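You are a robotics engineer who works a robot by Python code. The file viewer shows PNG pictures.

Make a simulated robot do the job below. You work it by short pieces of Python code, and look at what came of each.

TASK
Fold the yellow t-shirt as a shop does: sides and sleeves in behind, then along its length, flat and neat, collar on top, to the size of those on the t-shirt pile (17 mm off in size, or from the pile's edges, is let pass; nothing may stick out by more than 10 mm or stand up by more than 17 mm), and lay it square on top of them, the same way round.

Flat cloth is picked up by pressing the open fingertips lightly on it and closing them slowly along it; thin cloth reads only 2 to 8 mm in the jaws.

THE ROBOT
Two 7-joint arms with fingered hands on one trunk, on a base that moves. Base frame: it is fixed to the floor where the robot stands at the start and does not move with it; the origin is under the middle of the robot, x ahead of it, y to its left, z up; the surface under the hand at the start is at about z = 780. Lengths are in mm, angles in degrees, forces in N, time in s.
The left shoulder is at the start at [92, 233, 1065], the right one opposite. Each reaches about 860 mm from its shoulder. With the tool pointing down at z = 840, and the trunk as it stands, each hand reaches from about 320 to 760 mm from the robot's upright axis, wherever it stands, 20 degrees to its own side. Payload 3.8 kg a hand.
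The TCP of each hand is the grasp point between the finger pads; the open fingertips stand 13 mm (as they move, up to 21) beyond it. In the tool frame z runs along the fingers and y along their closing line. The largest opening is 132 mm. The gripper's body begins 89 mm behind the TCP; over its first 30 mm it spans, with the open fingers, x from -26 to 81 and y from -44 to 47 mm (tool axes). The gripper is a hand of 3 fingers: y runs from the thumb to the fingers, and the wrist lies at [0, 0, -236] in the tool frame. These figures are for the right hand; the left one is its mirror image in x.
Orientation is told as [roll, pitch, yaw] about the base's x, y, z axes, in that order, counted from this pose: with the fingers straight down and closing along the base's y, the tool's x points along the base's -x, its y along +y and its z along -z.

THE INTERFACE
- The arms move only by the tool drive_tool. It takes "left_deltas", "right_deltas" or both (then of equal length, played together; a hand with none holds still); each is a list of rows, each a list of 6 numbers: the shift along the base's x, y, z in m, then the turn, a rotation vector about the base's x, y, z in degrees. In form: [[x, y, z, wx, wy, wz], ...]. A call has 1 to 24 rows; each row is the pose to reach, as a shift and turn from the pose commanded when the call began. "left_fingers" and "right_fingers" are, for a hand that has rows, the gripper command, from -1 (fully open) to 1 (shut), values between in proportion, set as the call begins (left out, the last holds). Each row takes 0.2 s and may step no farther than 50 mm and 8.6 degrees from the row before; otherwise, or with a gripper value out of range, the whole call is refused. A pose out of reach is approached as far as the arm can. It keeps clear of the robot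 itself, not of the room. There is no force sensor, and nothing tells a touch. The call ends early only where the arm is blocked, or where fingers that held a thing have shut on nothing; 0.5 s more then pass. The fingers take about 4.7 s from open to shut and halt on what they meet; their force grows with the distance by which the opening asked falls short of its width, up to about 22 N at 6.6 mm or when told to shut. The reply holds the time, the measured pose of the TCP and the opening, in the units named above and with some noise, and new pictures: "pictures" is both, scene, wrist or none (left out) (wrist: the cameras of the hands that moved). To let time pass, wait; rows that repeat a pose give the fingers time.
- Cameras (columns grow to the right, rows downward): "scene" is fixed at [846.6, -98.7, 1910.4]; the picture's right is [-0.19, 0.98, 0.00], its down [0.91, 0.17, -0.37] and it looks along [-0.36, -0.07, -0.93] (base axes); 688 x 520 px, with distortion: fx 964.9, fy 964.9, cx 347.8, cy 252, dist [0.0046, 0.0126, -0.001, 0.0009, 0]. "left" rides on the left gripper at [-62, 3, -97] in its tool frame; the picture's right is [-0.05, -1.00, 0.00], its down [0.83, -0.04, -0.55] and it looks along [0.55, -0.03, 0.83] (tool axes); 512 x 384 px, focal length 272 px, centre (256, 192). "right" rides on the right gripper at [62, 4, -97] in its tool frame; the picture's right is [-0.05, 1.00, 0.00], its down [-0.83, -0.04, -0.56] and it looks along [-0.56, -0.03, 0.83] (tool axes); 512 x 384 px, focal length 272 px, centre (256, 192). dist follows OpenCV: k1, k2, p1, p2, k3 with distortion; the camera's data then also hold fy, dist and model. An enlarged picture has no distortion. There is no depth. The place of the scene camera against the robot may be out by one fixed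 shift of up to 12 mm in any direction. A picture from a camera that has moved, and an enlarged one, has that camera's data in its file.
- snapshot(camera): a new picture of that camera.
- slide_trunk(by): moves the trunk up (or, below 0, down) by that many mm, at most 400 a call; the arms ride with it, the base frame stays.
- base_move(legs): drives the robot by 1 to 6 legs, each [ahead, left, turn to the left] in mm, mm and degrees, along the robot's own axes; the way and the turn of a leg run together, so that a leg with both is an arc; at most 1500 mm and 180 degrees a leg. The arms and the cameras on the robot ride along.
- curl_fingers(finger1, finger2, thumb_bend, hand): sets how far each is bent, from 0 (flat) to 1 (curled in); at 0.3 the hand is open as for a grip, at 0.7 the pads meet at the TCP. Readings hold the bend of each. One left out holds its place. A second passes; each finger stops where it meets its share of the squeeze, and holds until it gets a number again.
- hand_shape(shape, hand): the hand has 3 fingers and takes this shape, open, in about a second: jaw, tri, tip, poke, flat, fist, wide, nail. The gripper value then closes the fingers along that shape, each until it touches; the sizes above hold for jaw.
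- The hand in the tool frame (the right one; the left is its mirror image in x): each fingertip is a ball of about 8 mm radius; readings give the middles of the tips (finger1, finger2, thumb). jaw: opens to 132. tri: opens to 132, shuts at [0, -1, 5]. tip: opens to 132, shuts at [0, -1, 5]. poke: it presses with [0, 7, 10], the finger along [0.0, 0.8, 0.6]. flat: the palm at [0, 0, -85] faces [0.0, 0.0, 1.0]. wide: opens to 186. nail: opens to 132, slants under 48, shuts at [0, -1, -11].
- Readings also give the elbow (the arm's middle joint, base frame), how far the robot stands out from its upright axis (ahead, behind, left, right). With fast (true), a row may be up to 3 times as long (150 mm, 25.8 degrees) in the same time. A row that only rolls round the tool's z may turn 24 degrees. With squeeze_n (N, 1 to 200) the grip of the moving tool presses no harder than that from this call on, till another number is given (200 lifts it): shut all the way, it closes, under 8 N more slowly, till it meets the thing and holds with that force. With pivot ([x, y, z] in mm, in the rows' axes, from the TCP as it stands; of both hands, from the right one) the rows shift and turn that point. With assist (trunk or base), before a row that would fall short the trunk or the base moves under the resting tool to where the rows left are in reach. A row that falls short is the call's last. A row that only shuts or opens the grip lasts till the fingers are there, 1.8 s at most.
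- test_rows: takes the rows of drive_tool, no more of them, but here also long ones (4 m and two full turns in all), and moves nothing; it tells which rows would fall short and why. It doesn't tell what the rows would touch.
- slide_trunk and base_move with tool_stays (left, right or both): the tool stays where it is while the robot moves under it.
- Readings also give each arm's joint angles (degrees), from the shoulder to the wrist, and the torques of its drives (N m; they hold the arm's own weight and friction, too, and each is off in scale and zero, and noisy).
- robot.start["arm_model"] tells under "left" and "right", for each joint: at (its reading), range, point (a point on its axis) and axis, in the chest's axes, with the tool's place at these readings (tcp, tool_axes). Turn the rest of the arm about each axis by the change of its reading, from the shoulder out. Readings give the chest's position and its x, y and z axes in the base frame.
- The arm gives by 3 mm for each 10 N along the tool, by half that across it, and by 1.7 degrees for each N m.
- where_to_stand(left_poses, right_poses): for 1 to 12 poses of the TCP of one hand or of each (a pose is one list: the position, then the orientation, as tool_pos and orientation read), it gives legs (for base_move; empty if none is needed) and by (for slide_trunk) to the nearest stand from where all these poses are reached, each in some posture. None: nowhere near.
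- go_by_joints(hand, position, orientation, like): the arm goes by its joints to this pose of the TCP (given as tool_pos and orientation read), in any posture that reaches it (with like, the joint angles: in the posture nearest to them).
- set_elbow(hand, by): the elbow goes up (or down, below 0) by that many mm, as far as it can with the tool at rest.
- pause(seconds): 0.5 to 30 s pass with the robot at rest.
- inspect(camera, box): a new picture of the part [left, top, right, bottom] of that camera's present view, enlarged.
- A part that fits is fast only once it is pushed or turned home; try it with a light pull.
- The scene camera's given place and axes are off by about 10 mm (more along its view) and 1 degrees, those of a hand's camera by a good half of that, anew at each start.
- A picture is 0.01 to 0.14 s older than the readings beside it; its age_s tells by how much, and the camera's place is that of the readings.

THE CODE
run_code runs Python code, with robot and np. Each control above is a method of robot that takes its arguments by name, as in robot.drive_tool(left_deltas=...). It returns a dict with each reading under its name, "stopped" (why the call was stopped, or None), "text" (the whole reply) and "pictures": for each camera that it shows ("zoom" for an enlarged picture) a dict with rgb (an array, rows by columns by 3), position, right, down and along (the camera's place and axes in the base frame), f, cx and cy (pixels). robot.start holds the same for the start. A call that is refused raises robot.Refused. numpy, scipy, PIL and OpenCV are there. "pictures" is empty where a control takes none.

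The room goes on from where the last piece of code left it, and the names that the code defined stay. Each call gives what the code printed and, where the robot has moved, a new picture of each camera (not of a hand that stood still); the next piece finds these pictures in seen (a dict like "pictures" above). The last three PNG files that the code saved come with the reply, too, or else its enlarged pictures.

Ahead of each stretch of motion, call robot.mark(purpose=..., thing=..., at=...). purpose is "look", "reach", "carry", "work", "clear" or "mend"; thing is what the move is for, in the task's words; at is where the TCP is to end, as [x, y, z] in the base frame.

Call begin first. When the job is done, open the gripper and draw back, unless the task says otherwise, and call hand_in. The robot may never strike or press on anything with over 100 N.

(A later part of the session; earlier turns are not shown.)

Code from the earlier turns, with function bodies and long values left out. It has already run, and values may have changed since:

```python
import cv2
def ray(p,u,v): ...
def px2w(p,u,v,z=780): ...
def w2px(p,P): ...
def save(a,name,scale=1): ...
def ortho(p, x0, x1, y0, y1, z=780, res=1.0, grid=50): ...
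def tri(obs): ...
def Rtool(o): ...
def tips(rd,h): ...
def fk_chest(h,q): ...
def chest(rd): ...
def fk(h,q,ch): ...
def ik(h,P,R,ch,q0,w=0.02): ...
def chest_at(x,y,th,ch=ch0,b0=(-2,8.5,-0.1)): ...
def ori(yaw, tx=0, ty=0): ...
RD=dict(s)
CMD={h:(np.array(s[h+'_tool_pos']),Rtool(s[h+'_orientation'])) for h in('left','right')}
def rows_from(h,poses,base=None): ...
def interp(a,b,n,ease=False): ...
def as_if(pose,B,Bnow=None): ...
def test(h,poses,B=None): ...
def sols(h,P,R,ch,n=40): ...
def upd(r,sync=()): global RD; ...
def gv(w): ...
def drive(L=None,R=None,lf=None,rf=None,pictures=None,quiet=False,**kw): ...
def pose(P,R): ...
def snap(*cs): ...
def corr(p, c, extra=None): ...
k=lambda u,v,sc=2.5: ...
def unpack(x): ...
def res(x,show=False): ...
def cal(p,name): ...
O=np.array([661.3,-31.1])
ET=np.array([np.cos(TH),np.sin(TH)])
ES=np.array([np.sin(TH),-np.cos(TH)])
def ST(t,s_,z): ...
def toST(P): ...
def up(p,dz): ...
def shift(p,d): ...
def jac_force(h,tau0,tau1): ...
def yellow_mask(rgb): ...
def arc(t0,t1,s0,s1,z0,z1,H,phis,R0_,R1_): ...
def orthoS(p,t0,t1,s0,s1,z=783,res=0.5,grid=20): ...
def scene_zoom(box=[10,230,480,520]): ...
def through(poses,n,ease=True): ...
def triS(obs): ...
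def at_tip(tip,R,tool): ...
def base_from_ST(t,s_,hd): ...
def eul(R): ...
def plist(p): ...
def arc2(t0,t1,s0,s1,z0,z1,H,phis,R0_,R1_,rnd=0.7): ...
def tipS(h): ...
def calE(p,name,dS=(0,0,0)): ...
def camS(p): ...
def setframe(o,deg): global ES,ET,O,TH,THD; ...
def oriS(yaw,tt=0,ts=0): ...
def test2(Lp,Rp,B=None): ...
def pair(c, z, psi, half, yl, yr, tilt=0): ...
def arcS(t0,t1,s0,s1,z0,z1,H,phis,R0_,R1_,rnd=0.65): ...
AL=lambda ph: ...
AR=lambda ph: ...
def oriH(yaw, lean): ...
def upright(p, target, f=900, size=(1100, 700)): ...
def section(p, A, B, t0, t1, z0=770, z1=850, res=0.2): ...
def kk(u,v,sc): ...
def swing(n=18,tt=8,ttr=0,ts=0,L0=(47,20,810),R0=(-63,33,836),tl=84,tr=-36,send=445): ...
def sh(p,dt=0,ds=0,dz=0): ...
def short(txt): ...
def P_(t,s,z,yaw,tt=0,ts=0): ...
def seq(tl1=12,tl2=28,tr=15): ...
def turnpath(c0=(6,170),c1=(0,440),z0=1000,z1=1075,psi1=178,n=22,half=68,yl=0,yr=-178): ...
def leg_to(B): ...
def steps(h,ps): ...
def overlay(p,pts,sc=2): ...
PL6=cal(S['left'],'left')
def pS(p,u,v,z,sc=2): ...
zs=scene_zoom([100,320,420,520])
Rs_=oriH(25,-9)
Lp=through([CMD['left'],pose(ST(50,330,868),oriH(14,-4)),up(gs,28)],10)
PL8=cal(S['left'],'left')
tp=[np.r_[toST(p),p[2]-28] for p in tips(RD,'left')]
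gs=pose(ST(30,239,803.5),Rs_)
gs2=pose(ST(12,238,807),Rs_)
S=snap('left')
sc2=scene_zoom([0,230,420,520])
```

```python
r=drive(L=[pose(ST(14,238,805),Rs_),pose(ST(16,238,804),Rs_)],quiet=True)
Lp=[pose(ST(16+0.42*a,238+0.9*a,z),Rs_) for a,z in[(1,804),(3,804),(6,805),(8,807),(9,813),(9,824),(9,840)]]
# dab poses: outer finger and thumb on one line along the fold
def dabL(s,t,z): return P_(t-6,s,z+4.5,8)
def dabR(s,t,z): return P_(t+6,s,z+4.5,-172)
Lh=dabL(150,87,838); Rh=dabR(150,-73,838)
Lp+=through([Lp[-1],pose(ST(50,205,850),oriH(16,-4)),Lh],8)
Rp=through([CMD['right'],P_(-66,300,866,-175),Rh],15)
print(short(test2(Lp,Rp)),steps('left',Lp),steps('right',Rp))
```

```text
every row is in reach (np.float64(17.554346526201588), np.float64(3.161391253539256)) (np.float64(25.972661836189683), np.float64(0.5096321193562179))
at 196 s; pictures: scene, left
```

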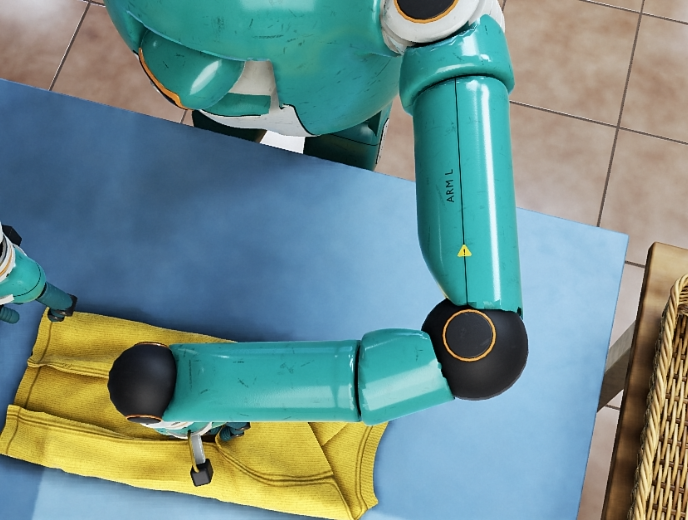

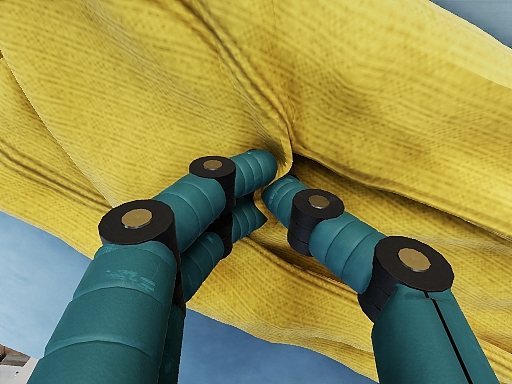

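```python
def dabL(s,t,z,yaw=7): return P_(t-6,s,z+4.5,yaw)
def dabR(s,t,z,yaw=-173): return P_(t+6,s,z+4.5,yaw)
Lh=dabL(138,89,835,11); Rh=dabR(138,-77,835,-176)
Lp=[pose(ST(16+0.42*a,238+0.9*a,z),Rs_) for a,z in[(1,804),(3,804),(6,805),(9,808),(10,815),(10,827),(10,842)]]
Lp+=through([Lp[-1],pose(ST(50,200,850),oriH(17,-4)),Lh],9)
Rp=through([CMD['right'],P_(-66,300,866,-177),Rh],16)
robot.mark(purpose='reach',thing='side folds of the yellow t-shirt',at=list(map(float,Lh[0])))
r=drive(L=Lp,R=Rp,lf=gv(84),rf=gv(84),squeeze_n=200)
print(tipS('left'),tipS('right'))
S=snap('left','right'); PL9=cal(S['left'],'left'); PR9=cal(S['right'],'right')
save(overlay(PL9,[np.r_[toST(p),797] for p in tips(RD,'left')]),'l.png'); save(overlay(PR9,[np.r_[toST(p),797] for p in tips(RD,'right')]),'r.png')
PS9=scene_zoom([0,230,420,520]); save(orthoS(PS9,-130,140,10,520,z=790,res=0.45),'b.png',1.0)
```

```text
left t 200.0 pos [731.6, -198.0, 839.5] err [0.2 0.8 0. ] ori [0.1, 0.2, 10.0] w 84.2 tips [[-12.2, 50.3, 5.6], [12.1, 49.8, 5.5], [-0.6, -51.0, 4.3]] 
   q [93.8, 68.8, -75.2, 97.9, -89.8, 80.5, -19.6] tau [9.22, 8.02, 6.08, 1.81, -0.01, 0.07, 0.06]
right t 200.0 pos [577.3, -195.4, 839.9] err [-0.2  0.4  0.4] ori [-0.1, -0.2, -177.1] w 82.9 tips [[11.5, 50.2, 5.2], [-12.4, 49.5, 5.2], [0.4, -50.2, 3.6]] 
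   q [135.1, -2.0, -105.9, 67.9, 122.3, -62.0, 163.2] tau [16.99, 11.48, 4.02, -3.82, -0.01, 0.03, 0.01]
[array([ 85.,  86., 834.]), array([ 62.,  91., 834.]), array([ 94., 187., 835.])] [array([-56., 187., 835.]), array([-80., 188., 835.]), array([-74.,  87., 836.])]
at 200 s; pictures: scene, right, left, l.png, r.png, b.png
```

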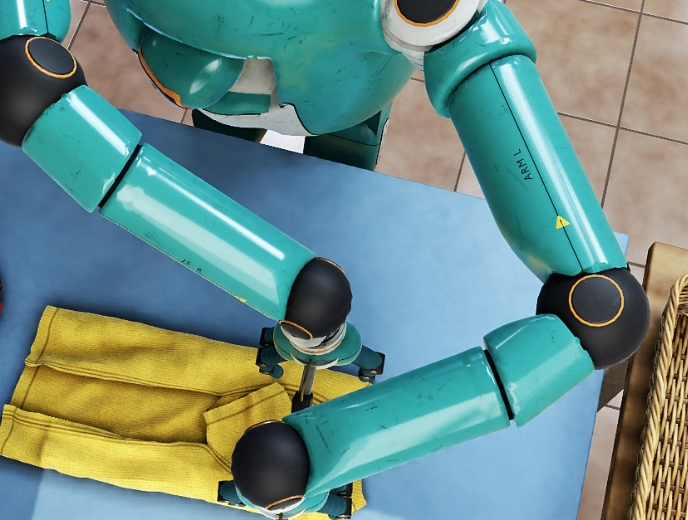

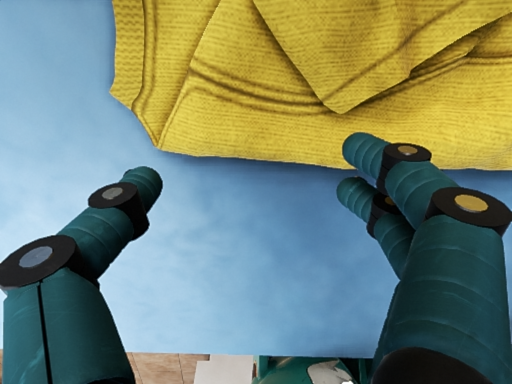

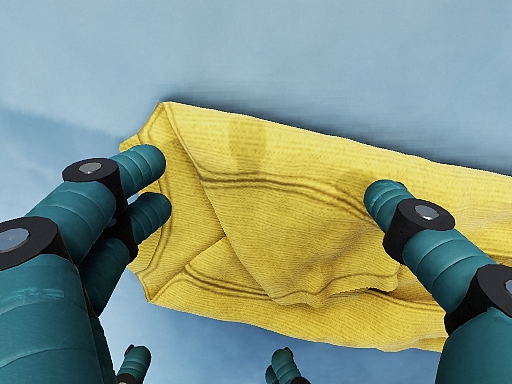

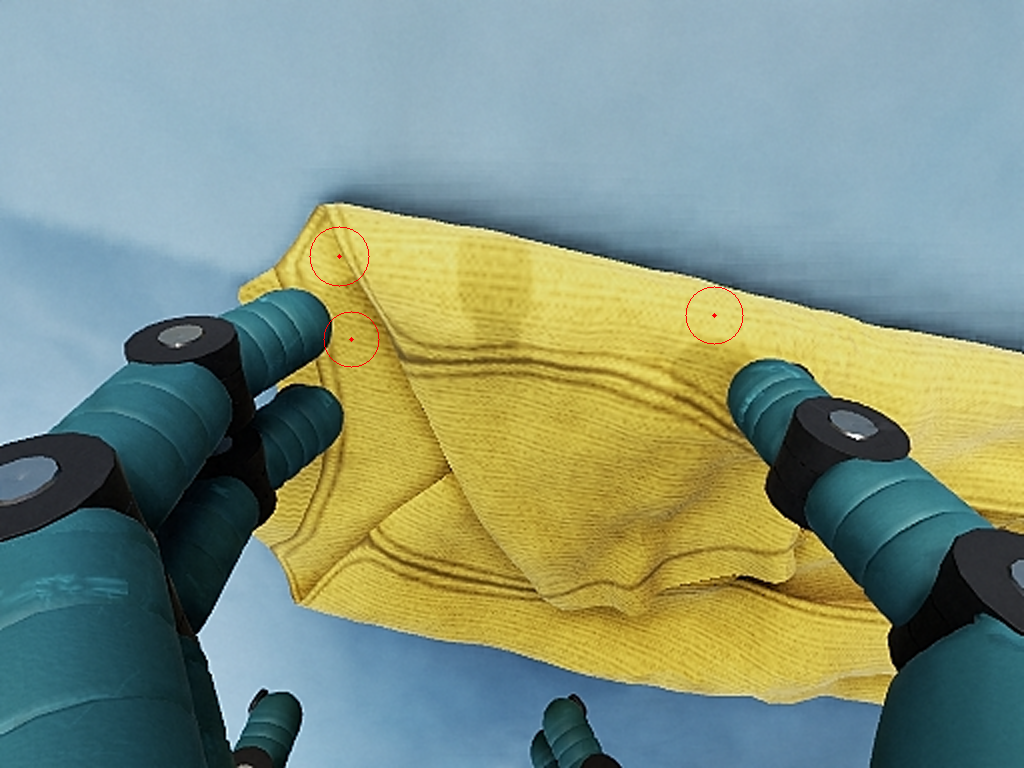

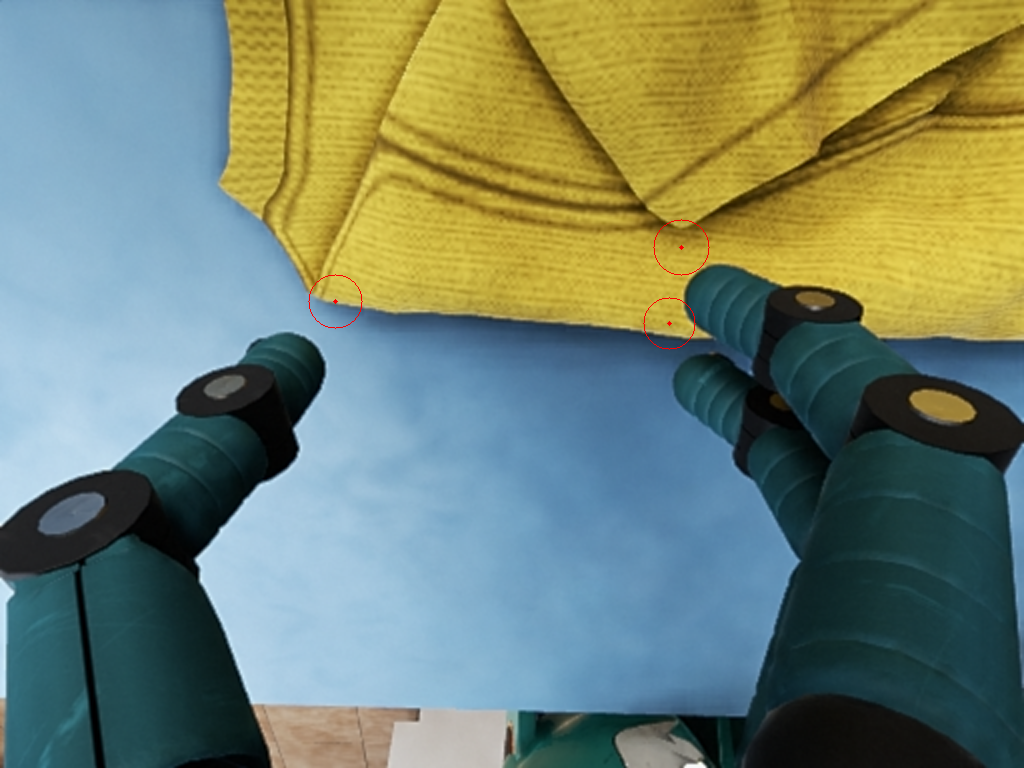

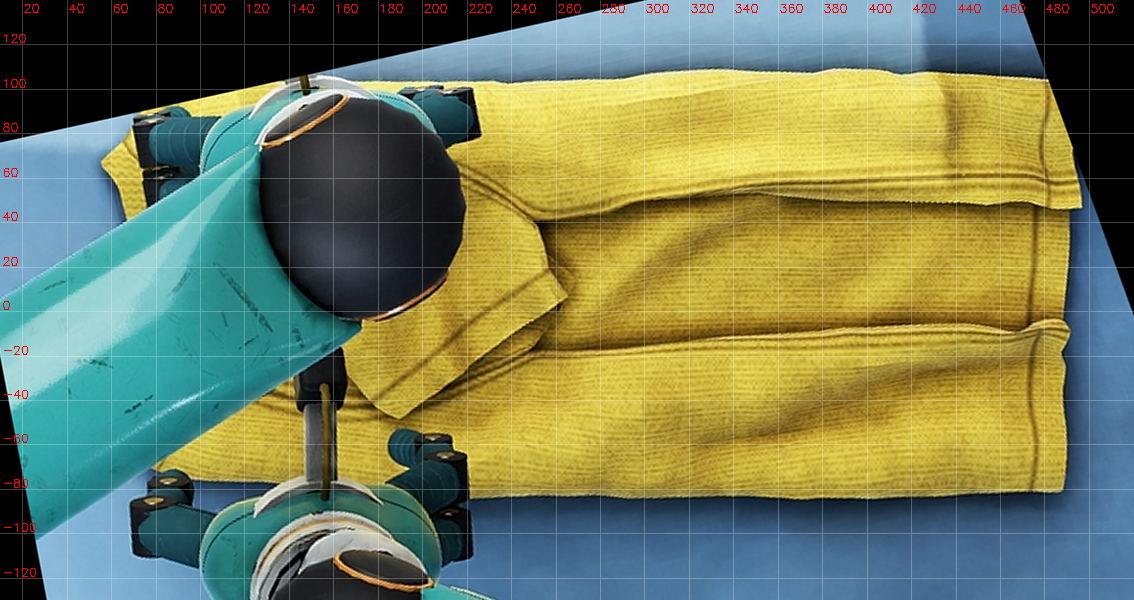

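```python
def mosaic(cam,nx=2,ny=2,box=(0,0,512,384)):
    out=[]; w=(box[2]-box[0])/nx; h=(box[3]-box[1])/ny
    for i in range(nx):
        for j in range(ny):
            b=[max(0,box[0]+i*w-4),max(0,box[1]+j*h-3),min(512,box[0]+(i+1)*w+4),min(384,box[1]+(j+1)*h+3)]
            out.append(cal(robot.inspect(camera=cam,box=[float(x) for x in b])['pictures']['zoom'],cam))
    return out
def prep(p):
    g=np.log(p['rgb'][...,:2].astype(np.float32).mean(2)+5)
    c=p['rgb'].astype(np.float32); yel=((c[...,0]+c[...,1])/2-c[...,2]>35)&(c[...,0]>c[...,1]*0.95)
    return g,yel.astype(np.float32)
def warp(ps,pre,W,shape,z,off=(0,0,0)):
    im=np.zeros(shape,np.float32); ok=np.zeros(shape,bool)
    X=np.c_[W,np.full(len(W),z)]+off
    for p,(g,y) in zip(ps,pre):
        D=X-p['position']; d=D@p['along']
        if 'dist' in p and p.get('dist') is not None and np.any(p['dist']): uv,d=w2px(p,X); u,v=uv[:,0],uv[:,1]
        else: u=p['cx']+p['f']*(D@p['right'])/d; v=p['cy']+p['f']*(D@p['down'])/d
        u=u.reshape(shape).astype(np.float32); v=v.reshape(shape).astype(np.float32)
        m=(cv2.remap(y,u,v,cv2.INTER_LINEAR)>0.9)&(d.reshape(shape)>0)
        a=cv2.remap(g,u,v,cv2.INTER_LINEAR); im[m]=a[m]; ok|=m
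    return im,ok
def sweep(A,B,t0,t1,s0,s1,zs,res=0.6,win=5,dss=(0,),lo=0.7,hi=3.0):
    ts=np.arange(t1,t0,-res); ss=np.arange(s0,s1,res); Tt,Ss=np.meshgrid(ts,ss,indexing='ij')
    W=O+Tt.reshape(-1,1)*ET+Ss.reshape(-1,1)*ES; pa=[prep(p) for p in A]; pb=[prep(p) for p in B]
    G=lambda x,s_:cv2.GaussianBlur(x,(0,0),s_/res)
    def hp(im,ok):
        o=ok.astype(np.float32); return (G(im*o,lo)/(G(o,lo)+1e-6)-G(im*o,hi)/(G(o,hi)+1e-6))*o
    out={}
    vol=np.zeros((len(dss),len(zs))+Tt.shape,np.float32)
    for iz,z in enumerate(zs):
        a,oa=warp(A,pa,W,Tt.shape,z); b,ob=warp(B,pb,W,Tt.shape,z); a=hp(a,oa); b=hp(b,ob)
        for k_,ds in enumerate(dss):
            M=np.float32([[1,0,ds/res],[0,1,0]]); b2=cv2.warpAffine(b,M,b.shape[::-1]); o2=(cv2.warpAffine(ob.astype(np.float32),M,b.shape[::-1])>0.9)&oa
            o=o2.astype(np.float32); a2=a*o; b2=b2*o
            vol[k_,iz]=G(a2*b2,win)/np.sqrt(G(a2*a2,win)*G(b2*b2,win)+1e-10)*(G(o,win)>0.45)*o
    return vol,ts,ss
def showH(H,C,ts,ss,zlo,zhi,thr=0.45,sc=2):
    col=cv2.applyColorMap(np.clip((H-zlo)/(zhi-zlo)*255,0,255).astype(np.uint8),cv2.COLORMAP_TURBO)[...,::-1].copy(); col[C<thr]=30
    col=cv2.resize(col,None,fx=sc,fy=sc,interpolation=cv2.INTER_NEAREST); res=abs(ts[1]-ts[0])/sc
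    for t in range(int(np.ceil(ts[-1]/20)*20),int(ts[0]),20):
        cv2.putText(col,str(t),(0,int((ts[0]-t)/res)+4),0,0.4,(255,255,255),1)
        for s_ in range(int(np.ceil(ss[0]/20)*20),int(ss[-1]),20):
            i=int((ts[0]-t)/res/sc); j=int((s_-ss[0])/res/sc)
            if i<H.shape[0] and j<H.shape[1] and C[i,j]>=thr: cv2.putText(col,str(int(H[i,j])),(j*sc-12,i*sc+4),0,0.4,(0,0,0),1)
    for s_ in range(int(np.ceil(ss[0]/20)*20),int(ss[-1]),20): cv2.putText(col,str(s_),(int((s_-ss[0])/res)-10,10),0,0.4,(255,255,255),1)
    return col
ML=mosaic('left',3,2,(100,80,512,384)); MR=mosaic('right',3,1,(90,0,512,190))
import time; t_=time.time()
zs=np.arange(778,818,1.0); dss=np.arange(-4,4.1,1)
vol,ts,ss=sweep(ML,MR,-100,40,50,300,zs,dss=dss)
sc_=vol.max(1); print(time.time()-t_,[(d,round(float(x[x>0].mean()),3)) for d,x in zip(dss,sc_)])
k_=int(np.argmax([x[x>0].mean() for x in sc_])); save(showH(zs[vol[k_].argmax(0)],vol[k_].max(0),ts,ss,778,815,sc=3),'a.png')
```

```text
3.5274062156677246 [(np.float64(-4.0), 0.422), (np.float64(-3.0), 0.442), (np.float64(-2.0), 0.459), (np.float64(-1.0), 0.451), (np.float64(0.0), 0.434), (np.float64(1.0), 0.425), (np.float64(2.0), 0.423), (np.float64(3.0), 0.411), (np.float64(4.0), 0.395)]
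at 200 s; pictures: a.png
```

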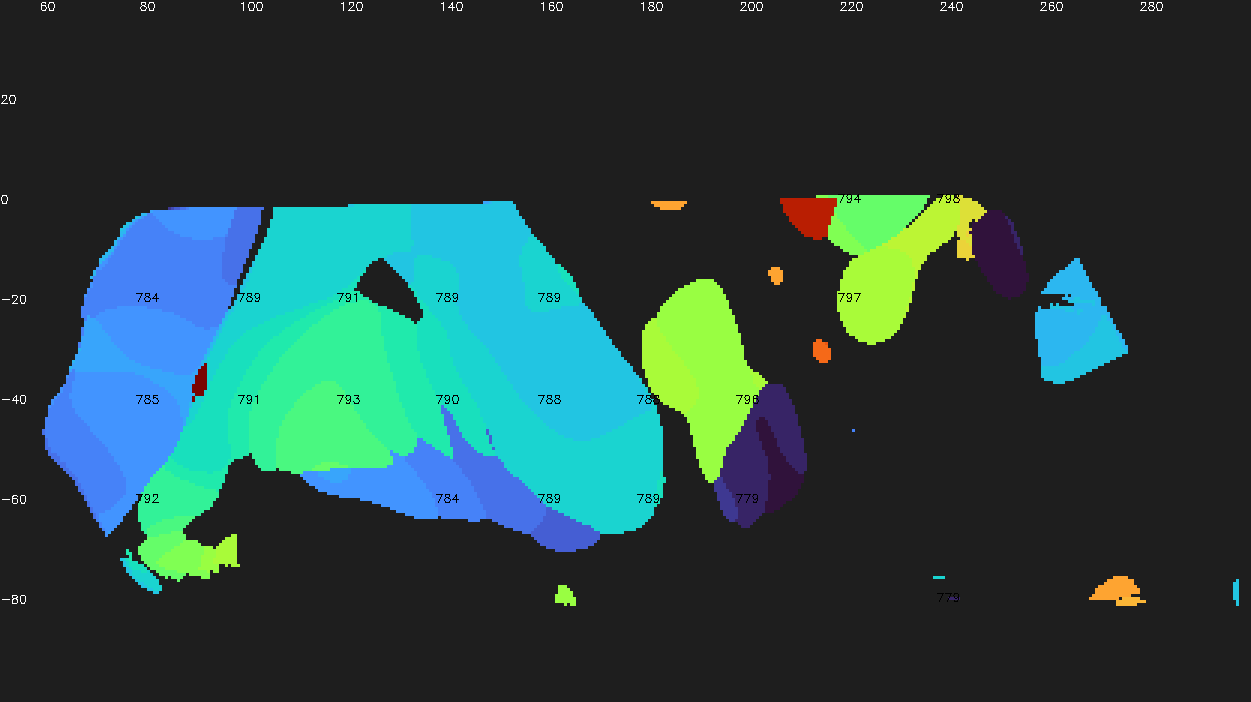

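```python
a=dabL(143,95,791,10.5); b=dabR(144,-73.5,789,-177.5)
robot.mark(purpose='work',thing='side folds of the yellow t-shirt (press flat)',at=list(map(float,a[0])))
r=drive(L=[up(a,24),up(a,9),up(a,3),a],R=[up(b,24),up(b,9),up(b,3),b])
print(tipS('left'),tipS('right'))
S=snap('left','right'); save(S['left']['rgb'],'l.png',2); save(S['right']['rgb'],'r.png',2)
```

```text
left t 201.3 pos [737.3, -204.2, 797.7] err [-0.  -0.3  2.2] ori [0.2, -0.1, 9.5] w 84.0 tips [[-11.9, 49.0, 5.4], [12.1, 49.8, 5.5], [-0.6, -51.0, 4.3]] 
   q [90.9, 65.3, -76.6, 94.6, -93.1, 77.1, -20.3] tau [7.64, 8.27, 3.87, 2.35, -0.09, 0.21, -0.08]
right t 201.3 pos [580.7, -201.9, 795.9] err [-0.1 -0.   2.4] ori [0.1, -0.1, -178.7] w 83.7 tips [[11.5, 50.2, 5.2], [-12.4, 49.5, 5.2], [0.1, -51.5, 4.4]] 
   q [131.8, -4.5, -110.4, 66.1, 121.8, -58.1, 164.1] tau [15.17, 8.14, 2.66, -3.96, 0.0, 0.01, -0.03]
[array([ 92.,  93., 792.]), array([ 68.,  97., 792.]), array([ 99., 193., 793.])] [array([-54., 194., 791.]), array([-78., 194., 791.]), array([-70.,  93., 791.])]
at 201 s; pictures: scene, right, left, l.png, r.png
```

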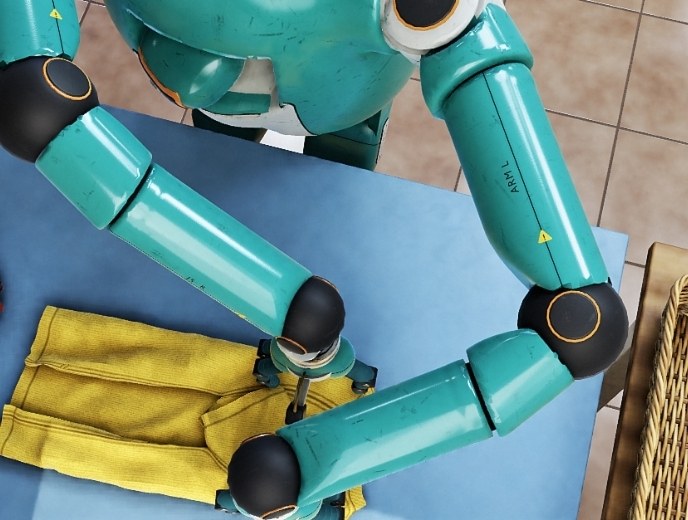

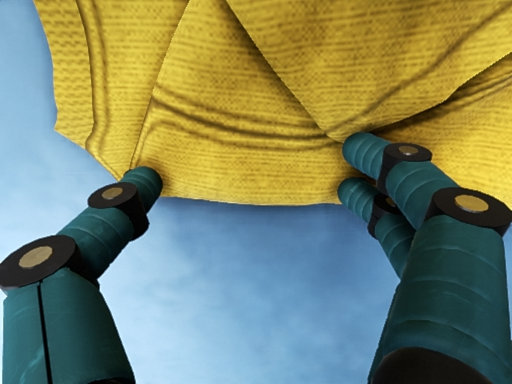

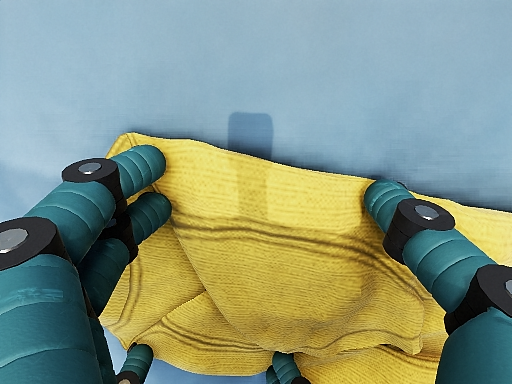

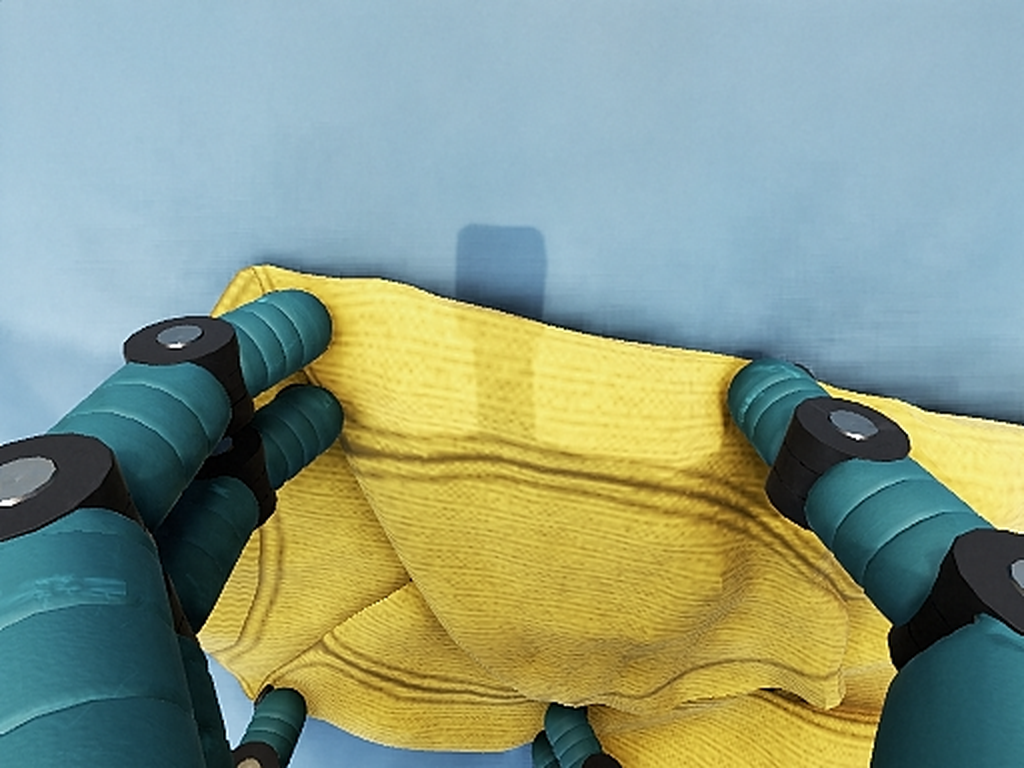

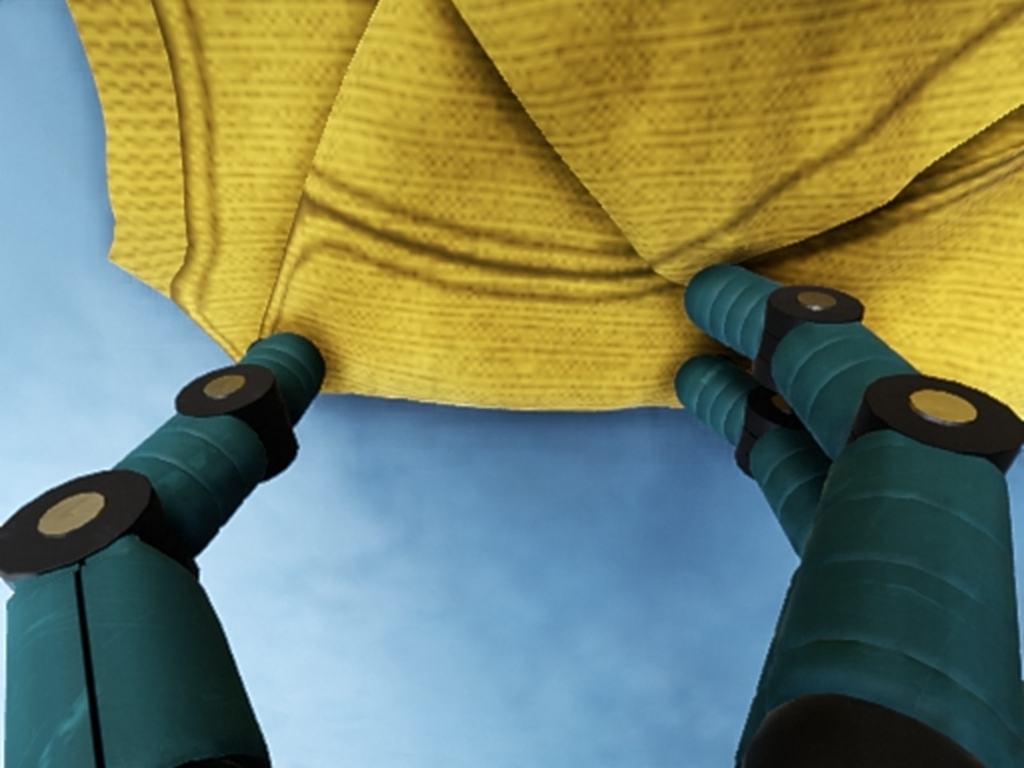

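```python
a2=dabL(193,97.5,791,8); b2=dabR(194,-77,789,-175)
r=drive(L=[up(a,6),up(a,18),sh(up(a,30),1,12),sh(up(a,36),2,34),up(a2,34)],R=[up(b,6),up(b,18),sh(up(b,30),-1,12),sh(up(b,36),-2,34),up(b2,34)],quiet=True)
S=snap('left','right'); PL10=cal(S['left'],'left'); PR10=cal(S['right'],'right')
save(overlay(PL10,[np.r_[toST(p),793] for p in tips(RD,'left')]),'l.png'); save(overlay(PR10,[np.r_[toST(p),793] for p in tips(RD,'right')]),'r.png')
print('near shoulder before',triS([(PL9,*kk(299,603,2)),(PR9,*kk(318,298,2))]))
print('far shoulder before',pS(PL9,330,205,797))
```

```text
near shoulder before (array([-76.3,  79.3, 791.3]), [[1.4, -0.3], [-1.8, 0.4]])
far shoulder before [ 98.2  82.5 797. ]
at 203 s; pictures: scene, right, left, l.png, r.png
```

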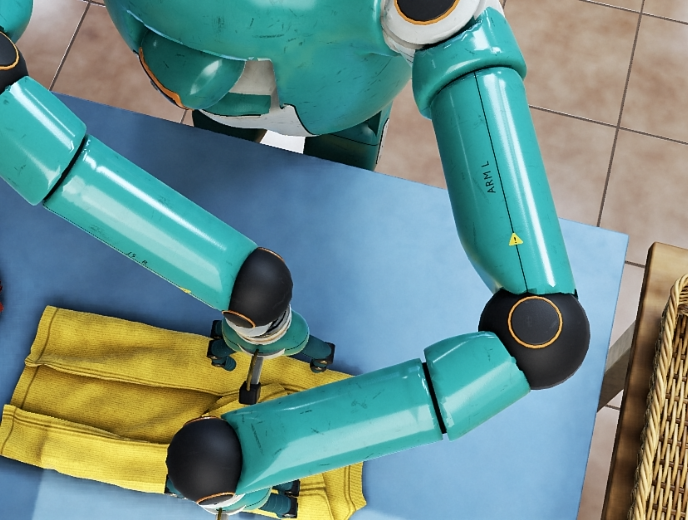

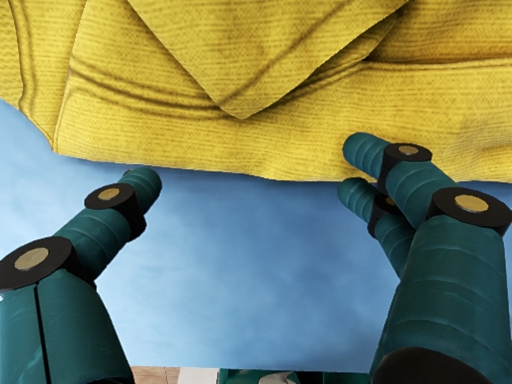

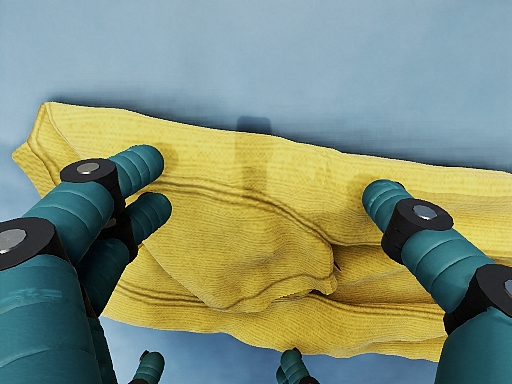

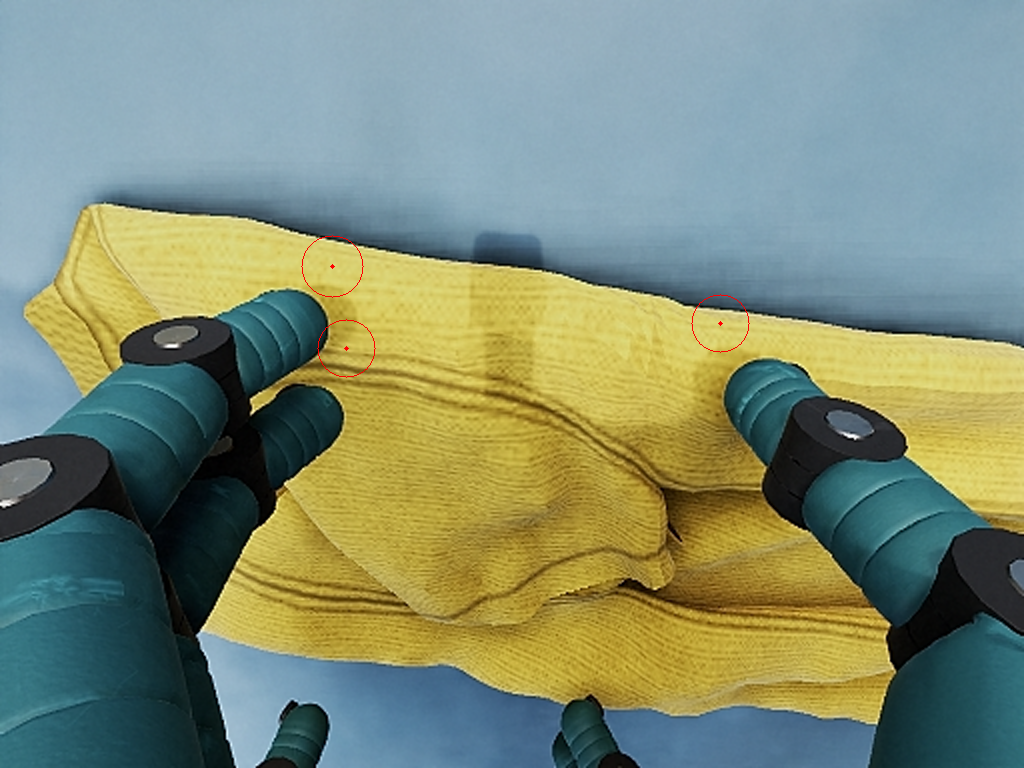

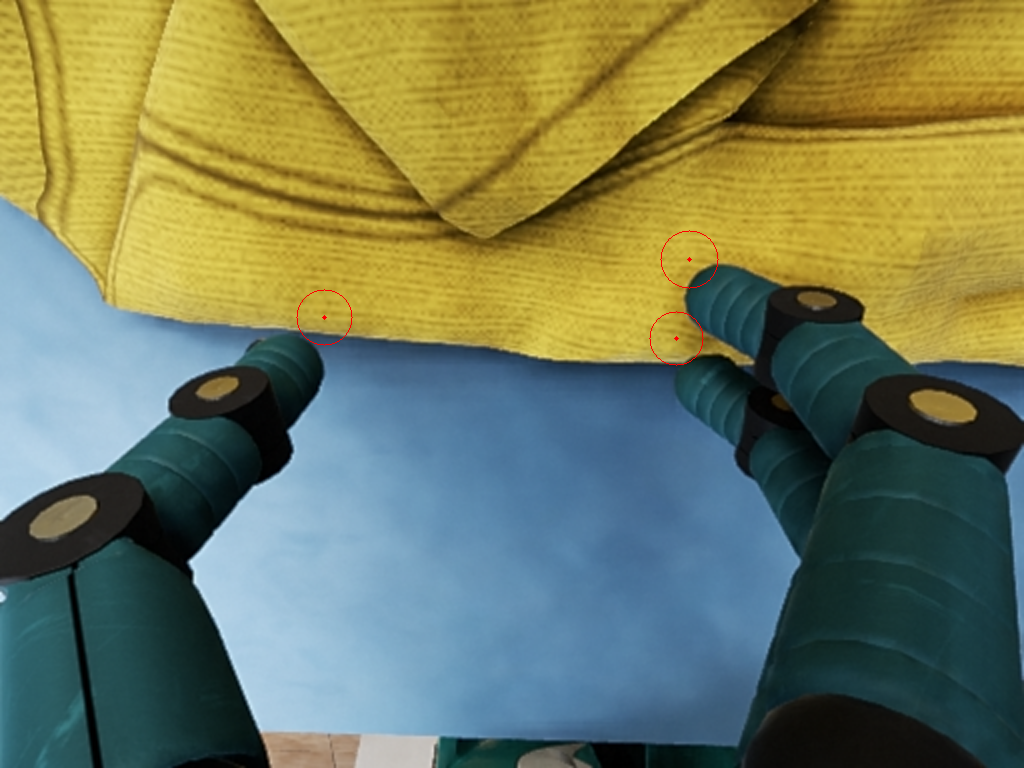

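```python
def ymask(p):
    c=p['rgb'].astype(np.float32); return ((c[...,0]+c[...,1])/2-c[...,2]>25)&(c[...,0]>c[...,1]*0.9)&(c[...,0]<c[...,1]*1.45)
def edge_at(p,s_,z,side,tr):
    ts=np.arange(tr[0],tr[1],0.25)
    X=np.c_[O+ts[:,None]*ET+s_*ES,np.full(len(ts),z)]; uv,d=w2px(p,X)
    c=cv2.remap(p['rgb'],uv[:,0].astype(np.float32)[None],uv[:,1].astype(np.float32)[None],cv2.INTER_LINEAR)[0].astype(float)
    y=((c[:,0]+c[:,1])/2-c[:,2]>20); 
    if not y.any(): return np.nan
    return ts[y][0] if side<0 else ts[y][-1]
def corner(pa,pb,s_,side,tr):
    zs=np.arange(780,850,0.5); d=np.array([edge_at(pa,s_,z,side,tr)-edge_at(pb,s_,z,side,tr) for z in zs])
    if np.all(np.isnan(d)): return None
    i=np.nanargmin(abs(d)); return (round(edge_at(pb,s_,zs[i],side,tr),1),zs[i])
for s_ in range(90,260,10): print(s_,corner(PL9,PR9,s_,-1,(-135,-40)),corner(PL10,PR10,s_,-1,(-135,-40)))
```

```text
90 (np.float64(-76.8), np.float64(794.0)) (np.float64(-75.8), np.float64(792.5))
100 (np.float64(-78.5), np.float64(794.0)) (np.float64(-76.5), np.float64(794.5))
110 (np.float64(-78.8), np.float64(794.5)) (np.float64(-104.5), np.float64(785.0))
120 (np.float64(-78.8), np.float64(795.5)) (np.float64(-76.8), np.float64(797.5))
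130 (np.float64(-78.5), np.float64(796.5)) (np.float64(-76.8), np.float64(798.0))
140 (np.float64(-79.2), np.float64(797.0)) (np.float64(-77.8), np.float64(798.0))
150 (np.float64(-80.8), np.float64(796.0)) (np.float64(-79.5), np.float64(796.5))
160 (np.float64(-81.8), np.float64(795.0)) (np.float64(-81.0), np.float64(795.0))
170 (np.float64(-82.5), np.float64(795.5)) (np.float64(-81.8), np.float64(795.0))
180 (np.float64(-83.2), np.float64(796.5)) (np.float64(-82.8), np.float64(794.0))
190 (np.float64(-84.2), np.float64(797.5)) (np.float64(-85.2), np.float64(790.5))
200 (np.float64(-56.0), np.float64(817.0)) (np.float64(-87.0), np.float64(791.5))
210 (np.float64(-60.5), np.float64(815.0)) (np.float64(-85.5), np.float64(797.0))
220 (np.float64(-68.0), np.float64(808.0)) (np.float64(-83.5), np.float64(800.5))
230 (np.float64(-64.5), np.float64(812.5)) (np.float64(-82.8), np.float64(801.5))
240 (np.float64(-75.0), np.float64(807.0)) (np.float64(-81.2), np.float64(803.5))
250 (np.float64(-79.8), np.float64(805.0)) (np.float64(-78.8), np.float64(803.5))
at 203 s; pictures: none, as the robot has not moved
```

```python
FE=lambda s_: np.interp(s_,[93,118,143,168,218,243,268,293,318,343,393,418,443,468],[99,101,102,103,102.5,102,102,104,106,106,106.5,105,104,102])
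NE=lambda s_: np.interp(s_,[93,118,143,168,218,243,268,293,343,418,443,468],[-76,-77.5,-79,-82,-84,-83,-83,-83,-84,-84,-83,-82])
def dabs(c,zl=791,zr=789,ins=6.5):
    t1,t2=FE(c-50)-ins,FE(c+50)-ins; a=dabL(c,(t1+t2)/2,zl,7+np.degrees((t2-t1)/100))
    t1,t2=NE(c-50)+ins,NE(c+50)+ins; b=dabR(c,(t1+t2)/2,zr,-173+np.degrees((t2-t1)/100))
    return a,b
def pat(cs,nxt,**kw):
    Lp=[];Rp=[]
    D=[dabs(c,**kw) for c in cs]+[nxt]
    for (a,b),(a2,b2) in zip(D,D[1:]):
        mid=lambda p,q,u,dz:up(interp(p,q,10)[int(u*10)-1],dz)
        Lp+=[up(a,8),a,a,a,up(a,12),mid(a,a2,0.3,24),up(a2,22)]; Rp+=[up(b,8),b,b,b,up(b,12),mid(b,b2,0.3,24),up(b2,22)]
    return Lp,Rp
a,b=dabs(168)
Lp,Rp=pat([168,193,218],dabs(243)); Lp=[up(a,22)]+Lp[:-1]; Rp=[up(b,22)]+Rp[:-1]
print(len(Lp),steps('left',Lp),steps('right',Rp),short(test2(Lp,Rp)))
r=drive(L=Lp,R=Rp)
S=snap('left','right'); PL11=cal(S['left'],'left'); PR11=cal(S['right'],'right')
save(S['left']['rgb'],'l.png',2); save(S['right']['rgb'],'r.png',2)
for s_ in range(130,300,10): print(s_,corner(PL11,PR11,s_,-1,(-135,-40)))
```

```text
21 (np.float64(27.821978721866635), np.float64(0.6016056848873649)) (np.float64(28.7673860473975), np.float64(1.72422566835037)) every row is in reach
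left t 207.6 pos [736.4, -286.8, 819.9] err [-0.6 -0.4  0.4] ori [0.2, 0.1, 5.9] w 83.5 tips [[-11.6, 50.5, 5.0], [12.1, 49.8, 5.5], [-0.6, -51.0, 4.3]] 
   q [96.8, 54.9, -76.4, 90.6, -92.6, 81.5, -16.9] tau [10.57, 7.99, 5.71, 2.75, 0.08, 0.12, 0.0]
right t 207.6 pos [576.6, -284.0, 816.8] err [-0.  -0.7 -0.7] ori [0.1, 0.2, -174.7] w 84.8 tips [[11.5, 50.2, 5.2], [-11.9, 50.2, 5.8], [-0.1, -51.1, 5.3]] 
   q [136.1, 10.6, -112.9, 87.7, 118.0, -51.7, 164.5] tau [17.99, 9.77, 4.38, -4.37, 0.09, -0.21, -0.01]
130 (np.float64(-76.2), np.float64(798.5))
140 (np.float64(-103.8), np.float64(784.5))
150 (np.float64(-96.8), np.float64(787.0))
160 (np.float64(-77.8), np.float64(796.5))
170 (np.float64(-72.5), np.float64(799.0))
180 (np.float64(-81.8), np.float64(795.5))
190 (np.float64(-83.8), np.float64(796.0))
200 (np.float64(-84.0), np.float64(798.0))
210 (np.float64(-85.0), np.float64(798.5))
220 (np.float64(-84.0), np.float64(798.0))
230 (np.float64(-85.5), np.float64(796.0))
240 (np.float64(-87.5), np.float64(795.5))
250 (np.float64(-88.2), np.float64(795.0))
260 (np.float64(-87.5), np.float64(795.5))
270 (np.float64(-88.0), np.float64(795.0))
280 (np.float64(-76.2), np.float64(793.5))
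290 (np.float64(-50.2), np.float64(815.0))
at 208 s; pictures: scene, right, left, l.png, r.png
```

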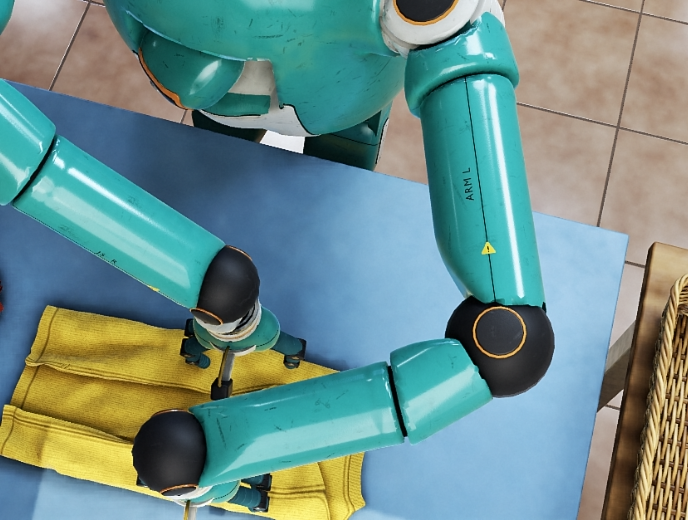

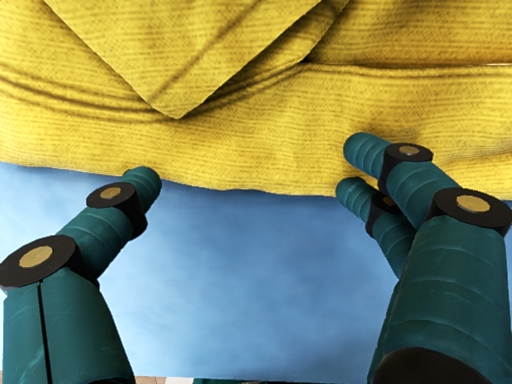

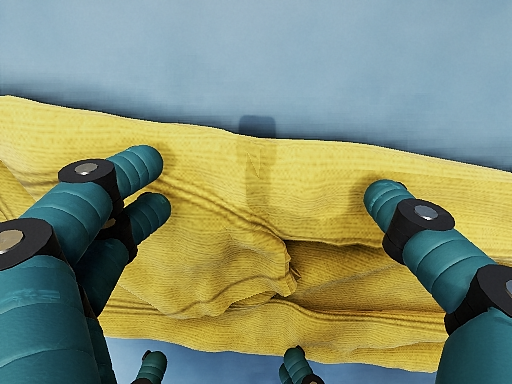

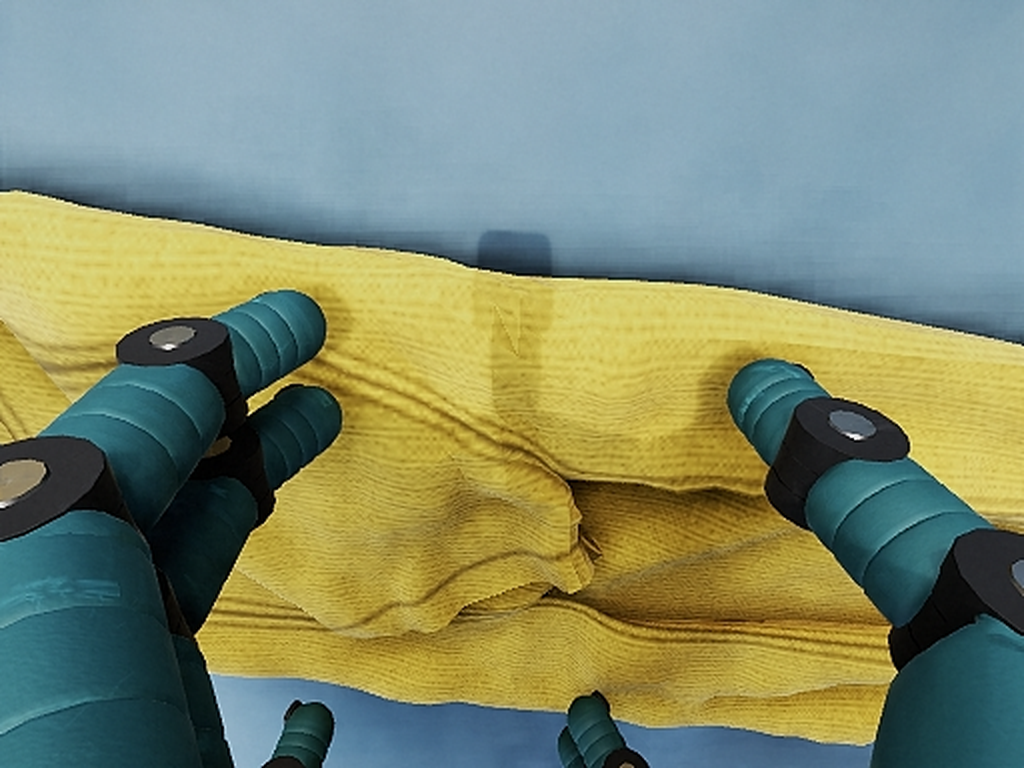

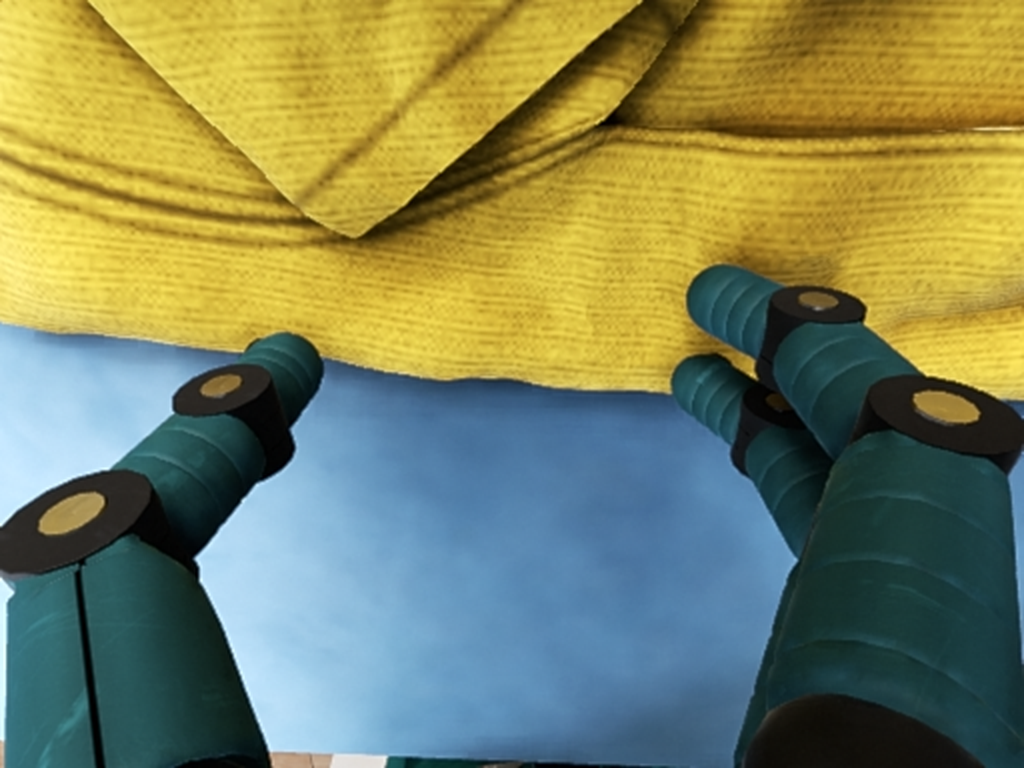

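```python
PS11=scene_zoom([0,230,420,520]); save(orthoS(PS11,-130,140,10,520,z=790,res=0.45),'b.png',1.0)
save(orthoS(PL11,-110,130,120,400,z=790,res=0.35),'a.png')
for s_ in range(140,480,20): print(s_,'far L',edge_at(PL11,s_,789,1,(60,130)),'far S',edge_at(PS11,s_,789,1,(60,130)),'near R',edge_at(PR11,s_,793,-1,(-120,-50)),'near S',edge_at(PS11,s_,791,-1,(-120,-50)))
```

```text
140 far L 102.75 far S 104.75 near R -81.25 near S -79.0
160 far L 102.25 far S 105.5 near R -78.5 near S -80.5
180 far L 103.5 far S 106.0 near R -83.25 near S -73.25
200 far L 104.5 far S 107.5 near R -87.25 near S -85.5
220 far L 103.0 far S 107.0 near R -87.25 near S -82.0
240 far L 105.75 far S nan near R -89.25 near S -108.75
260 far L 108.0 far S 109.75 near R -89.25 near S -97.25
280 far L 108.75 far S 111.5 near R -76.75 near S -112.5
300 far L 108.25 far S 110.75 near R -55.25 near S -117.75
320 far L 107.75 far S 110.0 near R -60.5 near S -86.5
340 far L 107.25 far S 110.0 near R -75.75 near S -83.25
360 far L 97.25 far S 110.0 near R -95.5 near S -83.75
380 far L 70.75 far S 110.25 near R -86.5 near S -84.75
400 far L nan far S 110.0 near R nan near S -84.25
420 far L nan far S 106.75 near R nan near S -83.25
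440 far L nan far S 107.5 near R nan near S -82.5
460 far L nan far S 106.0 near R nan near S -81.5
at 208 s; pictures: b.png, a.png
```

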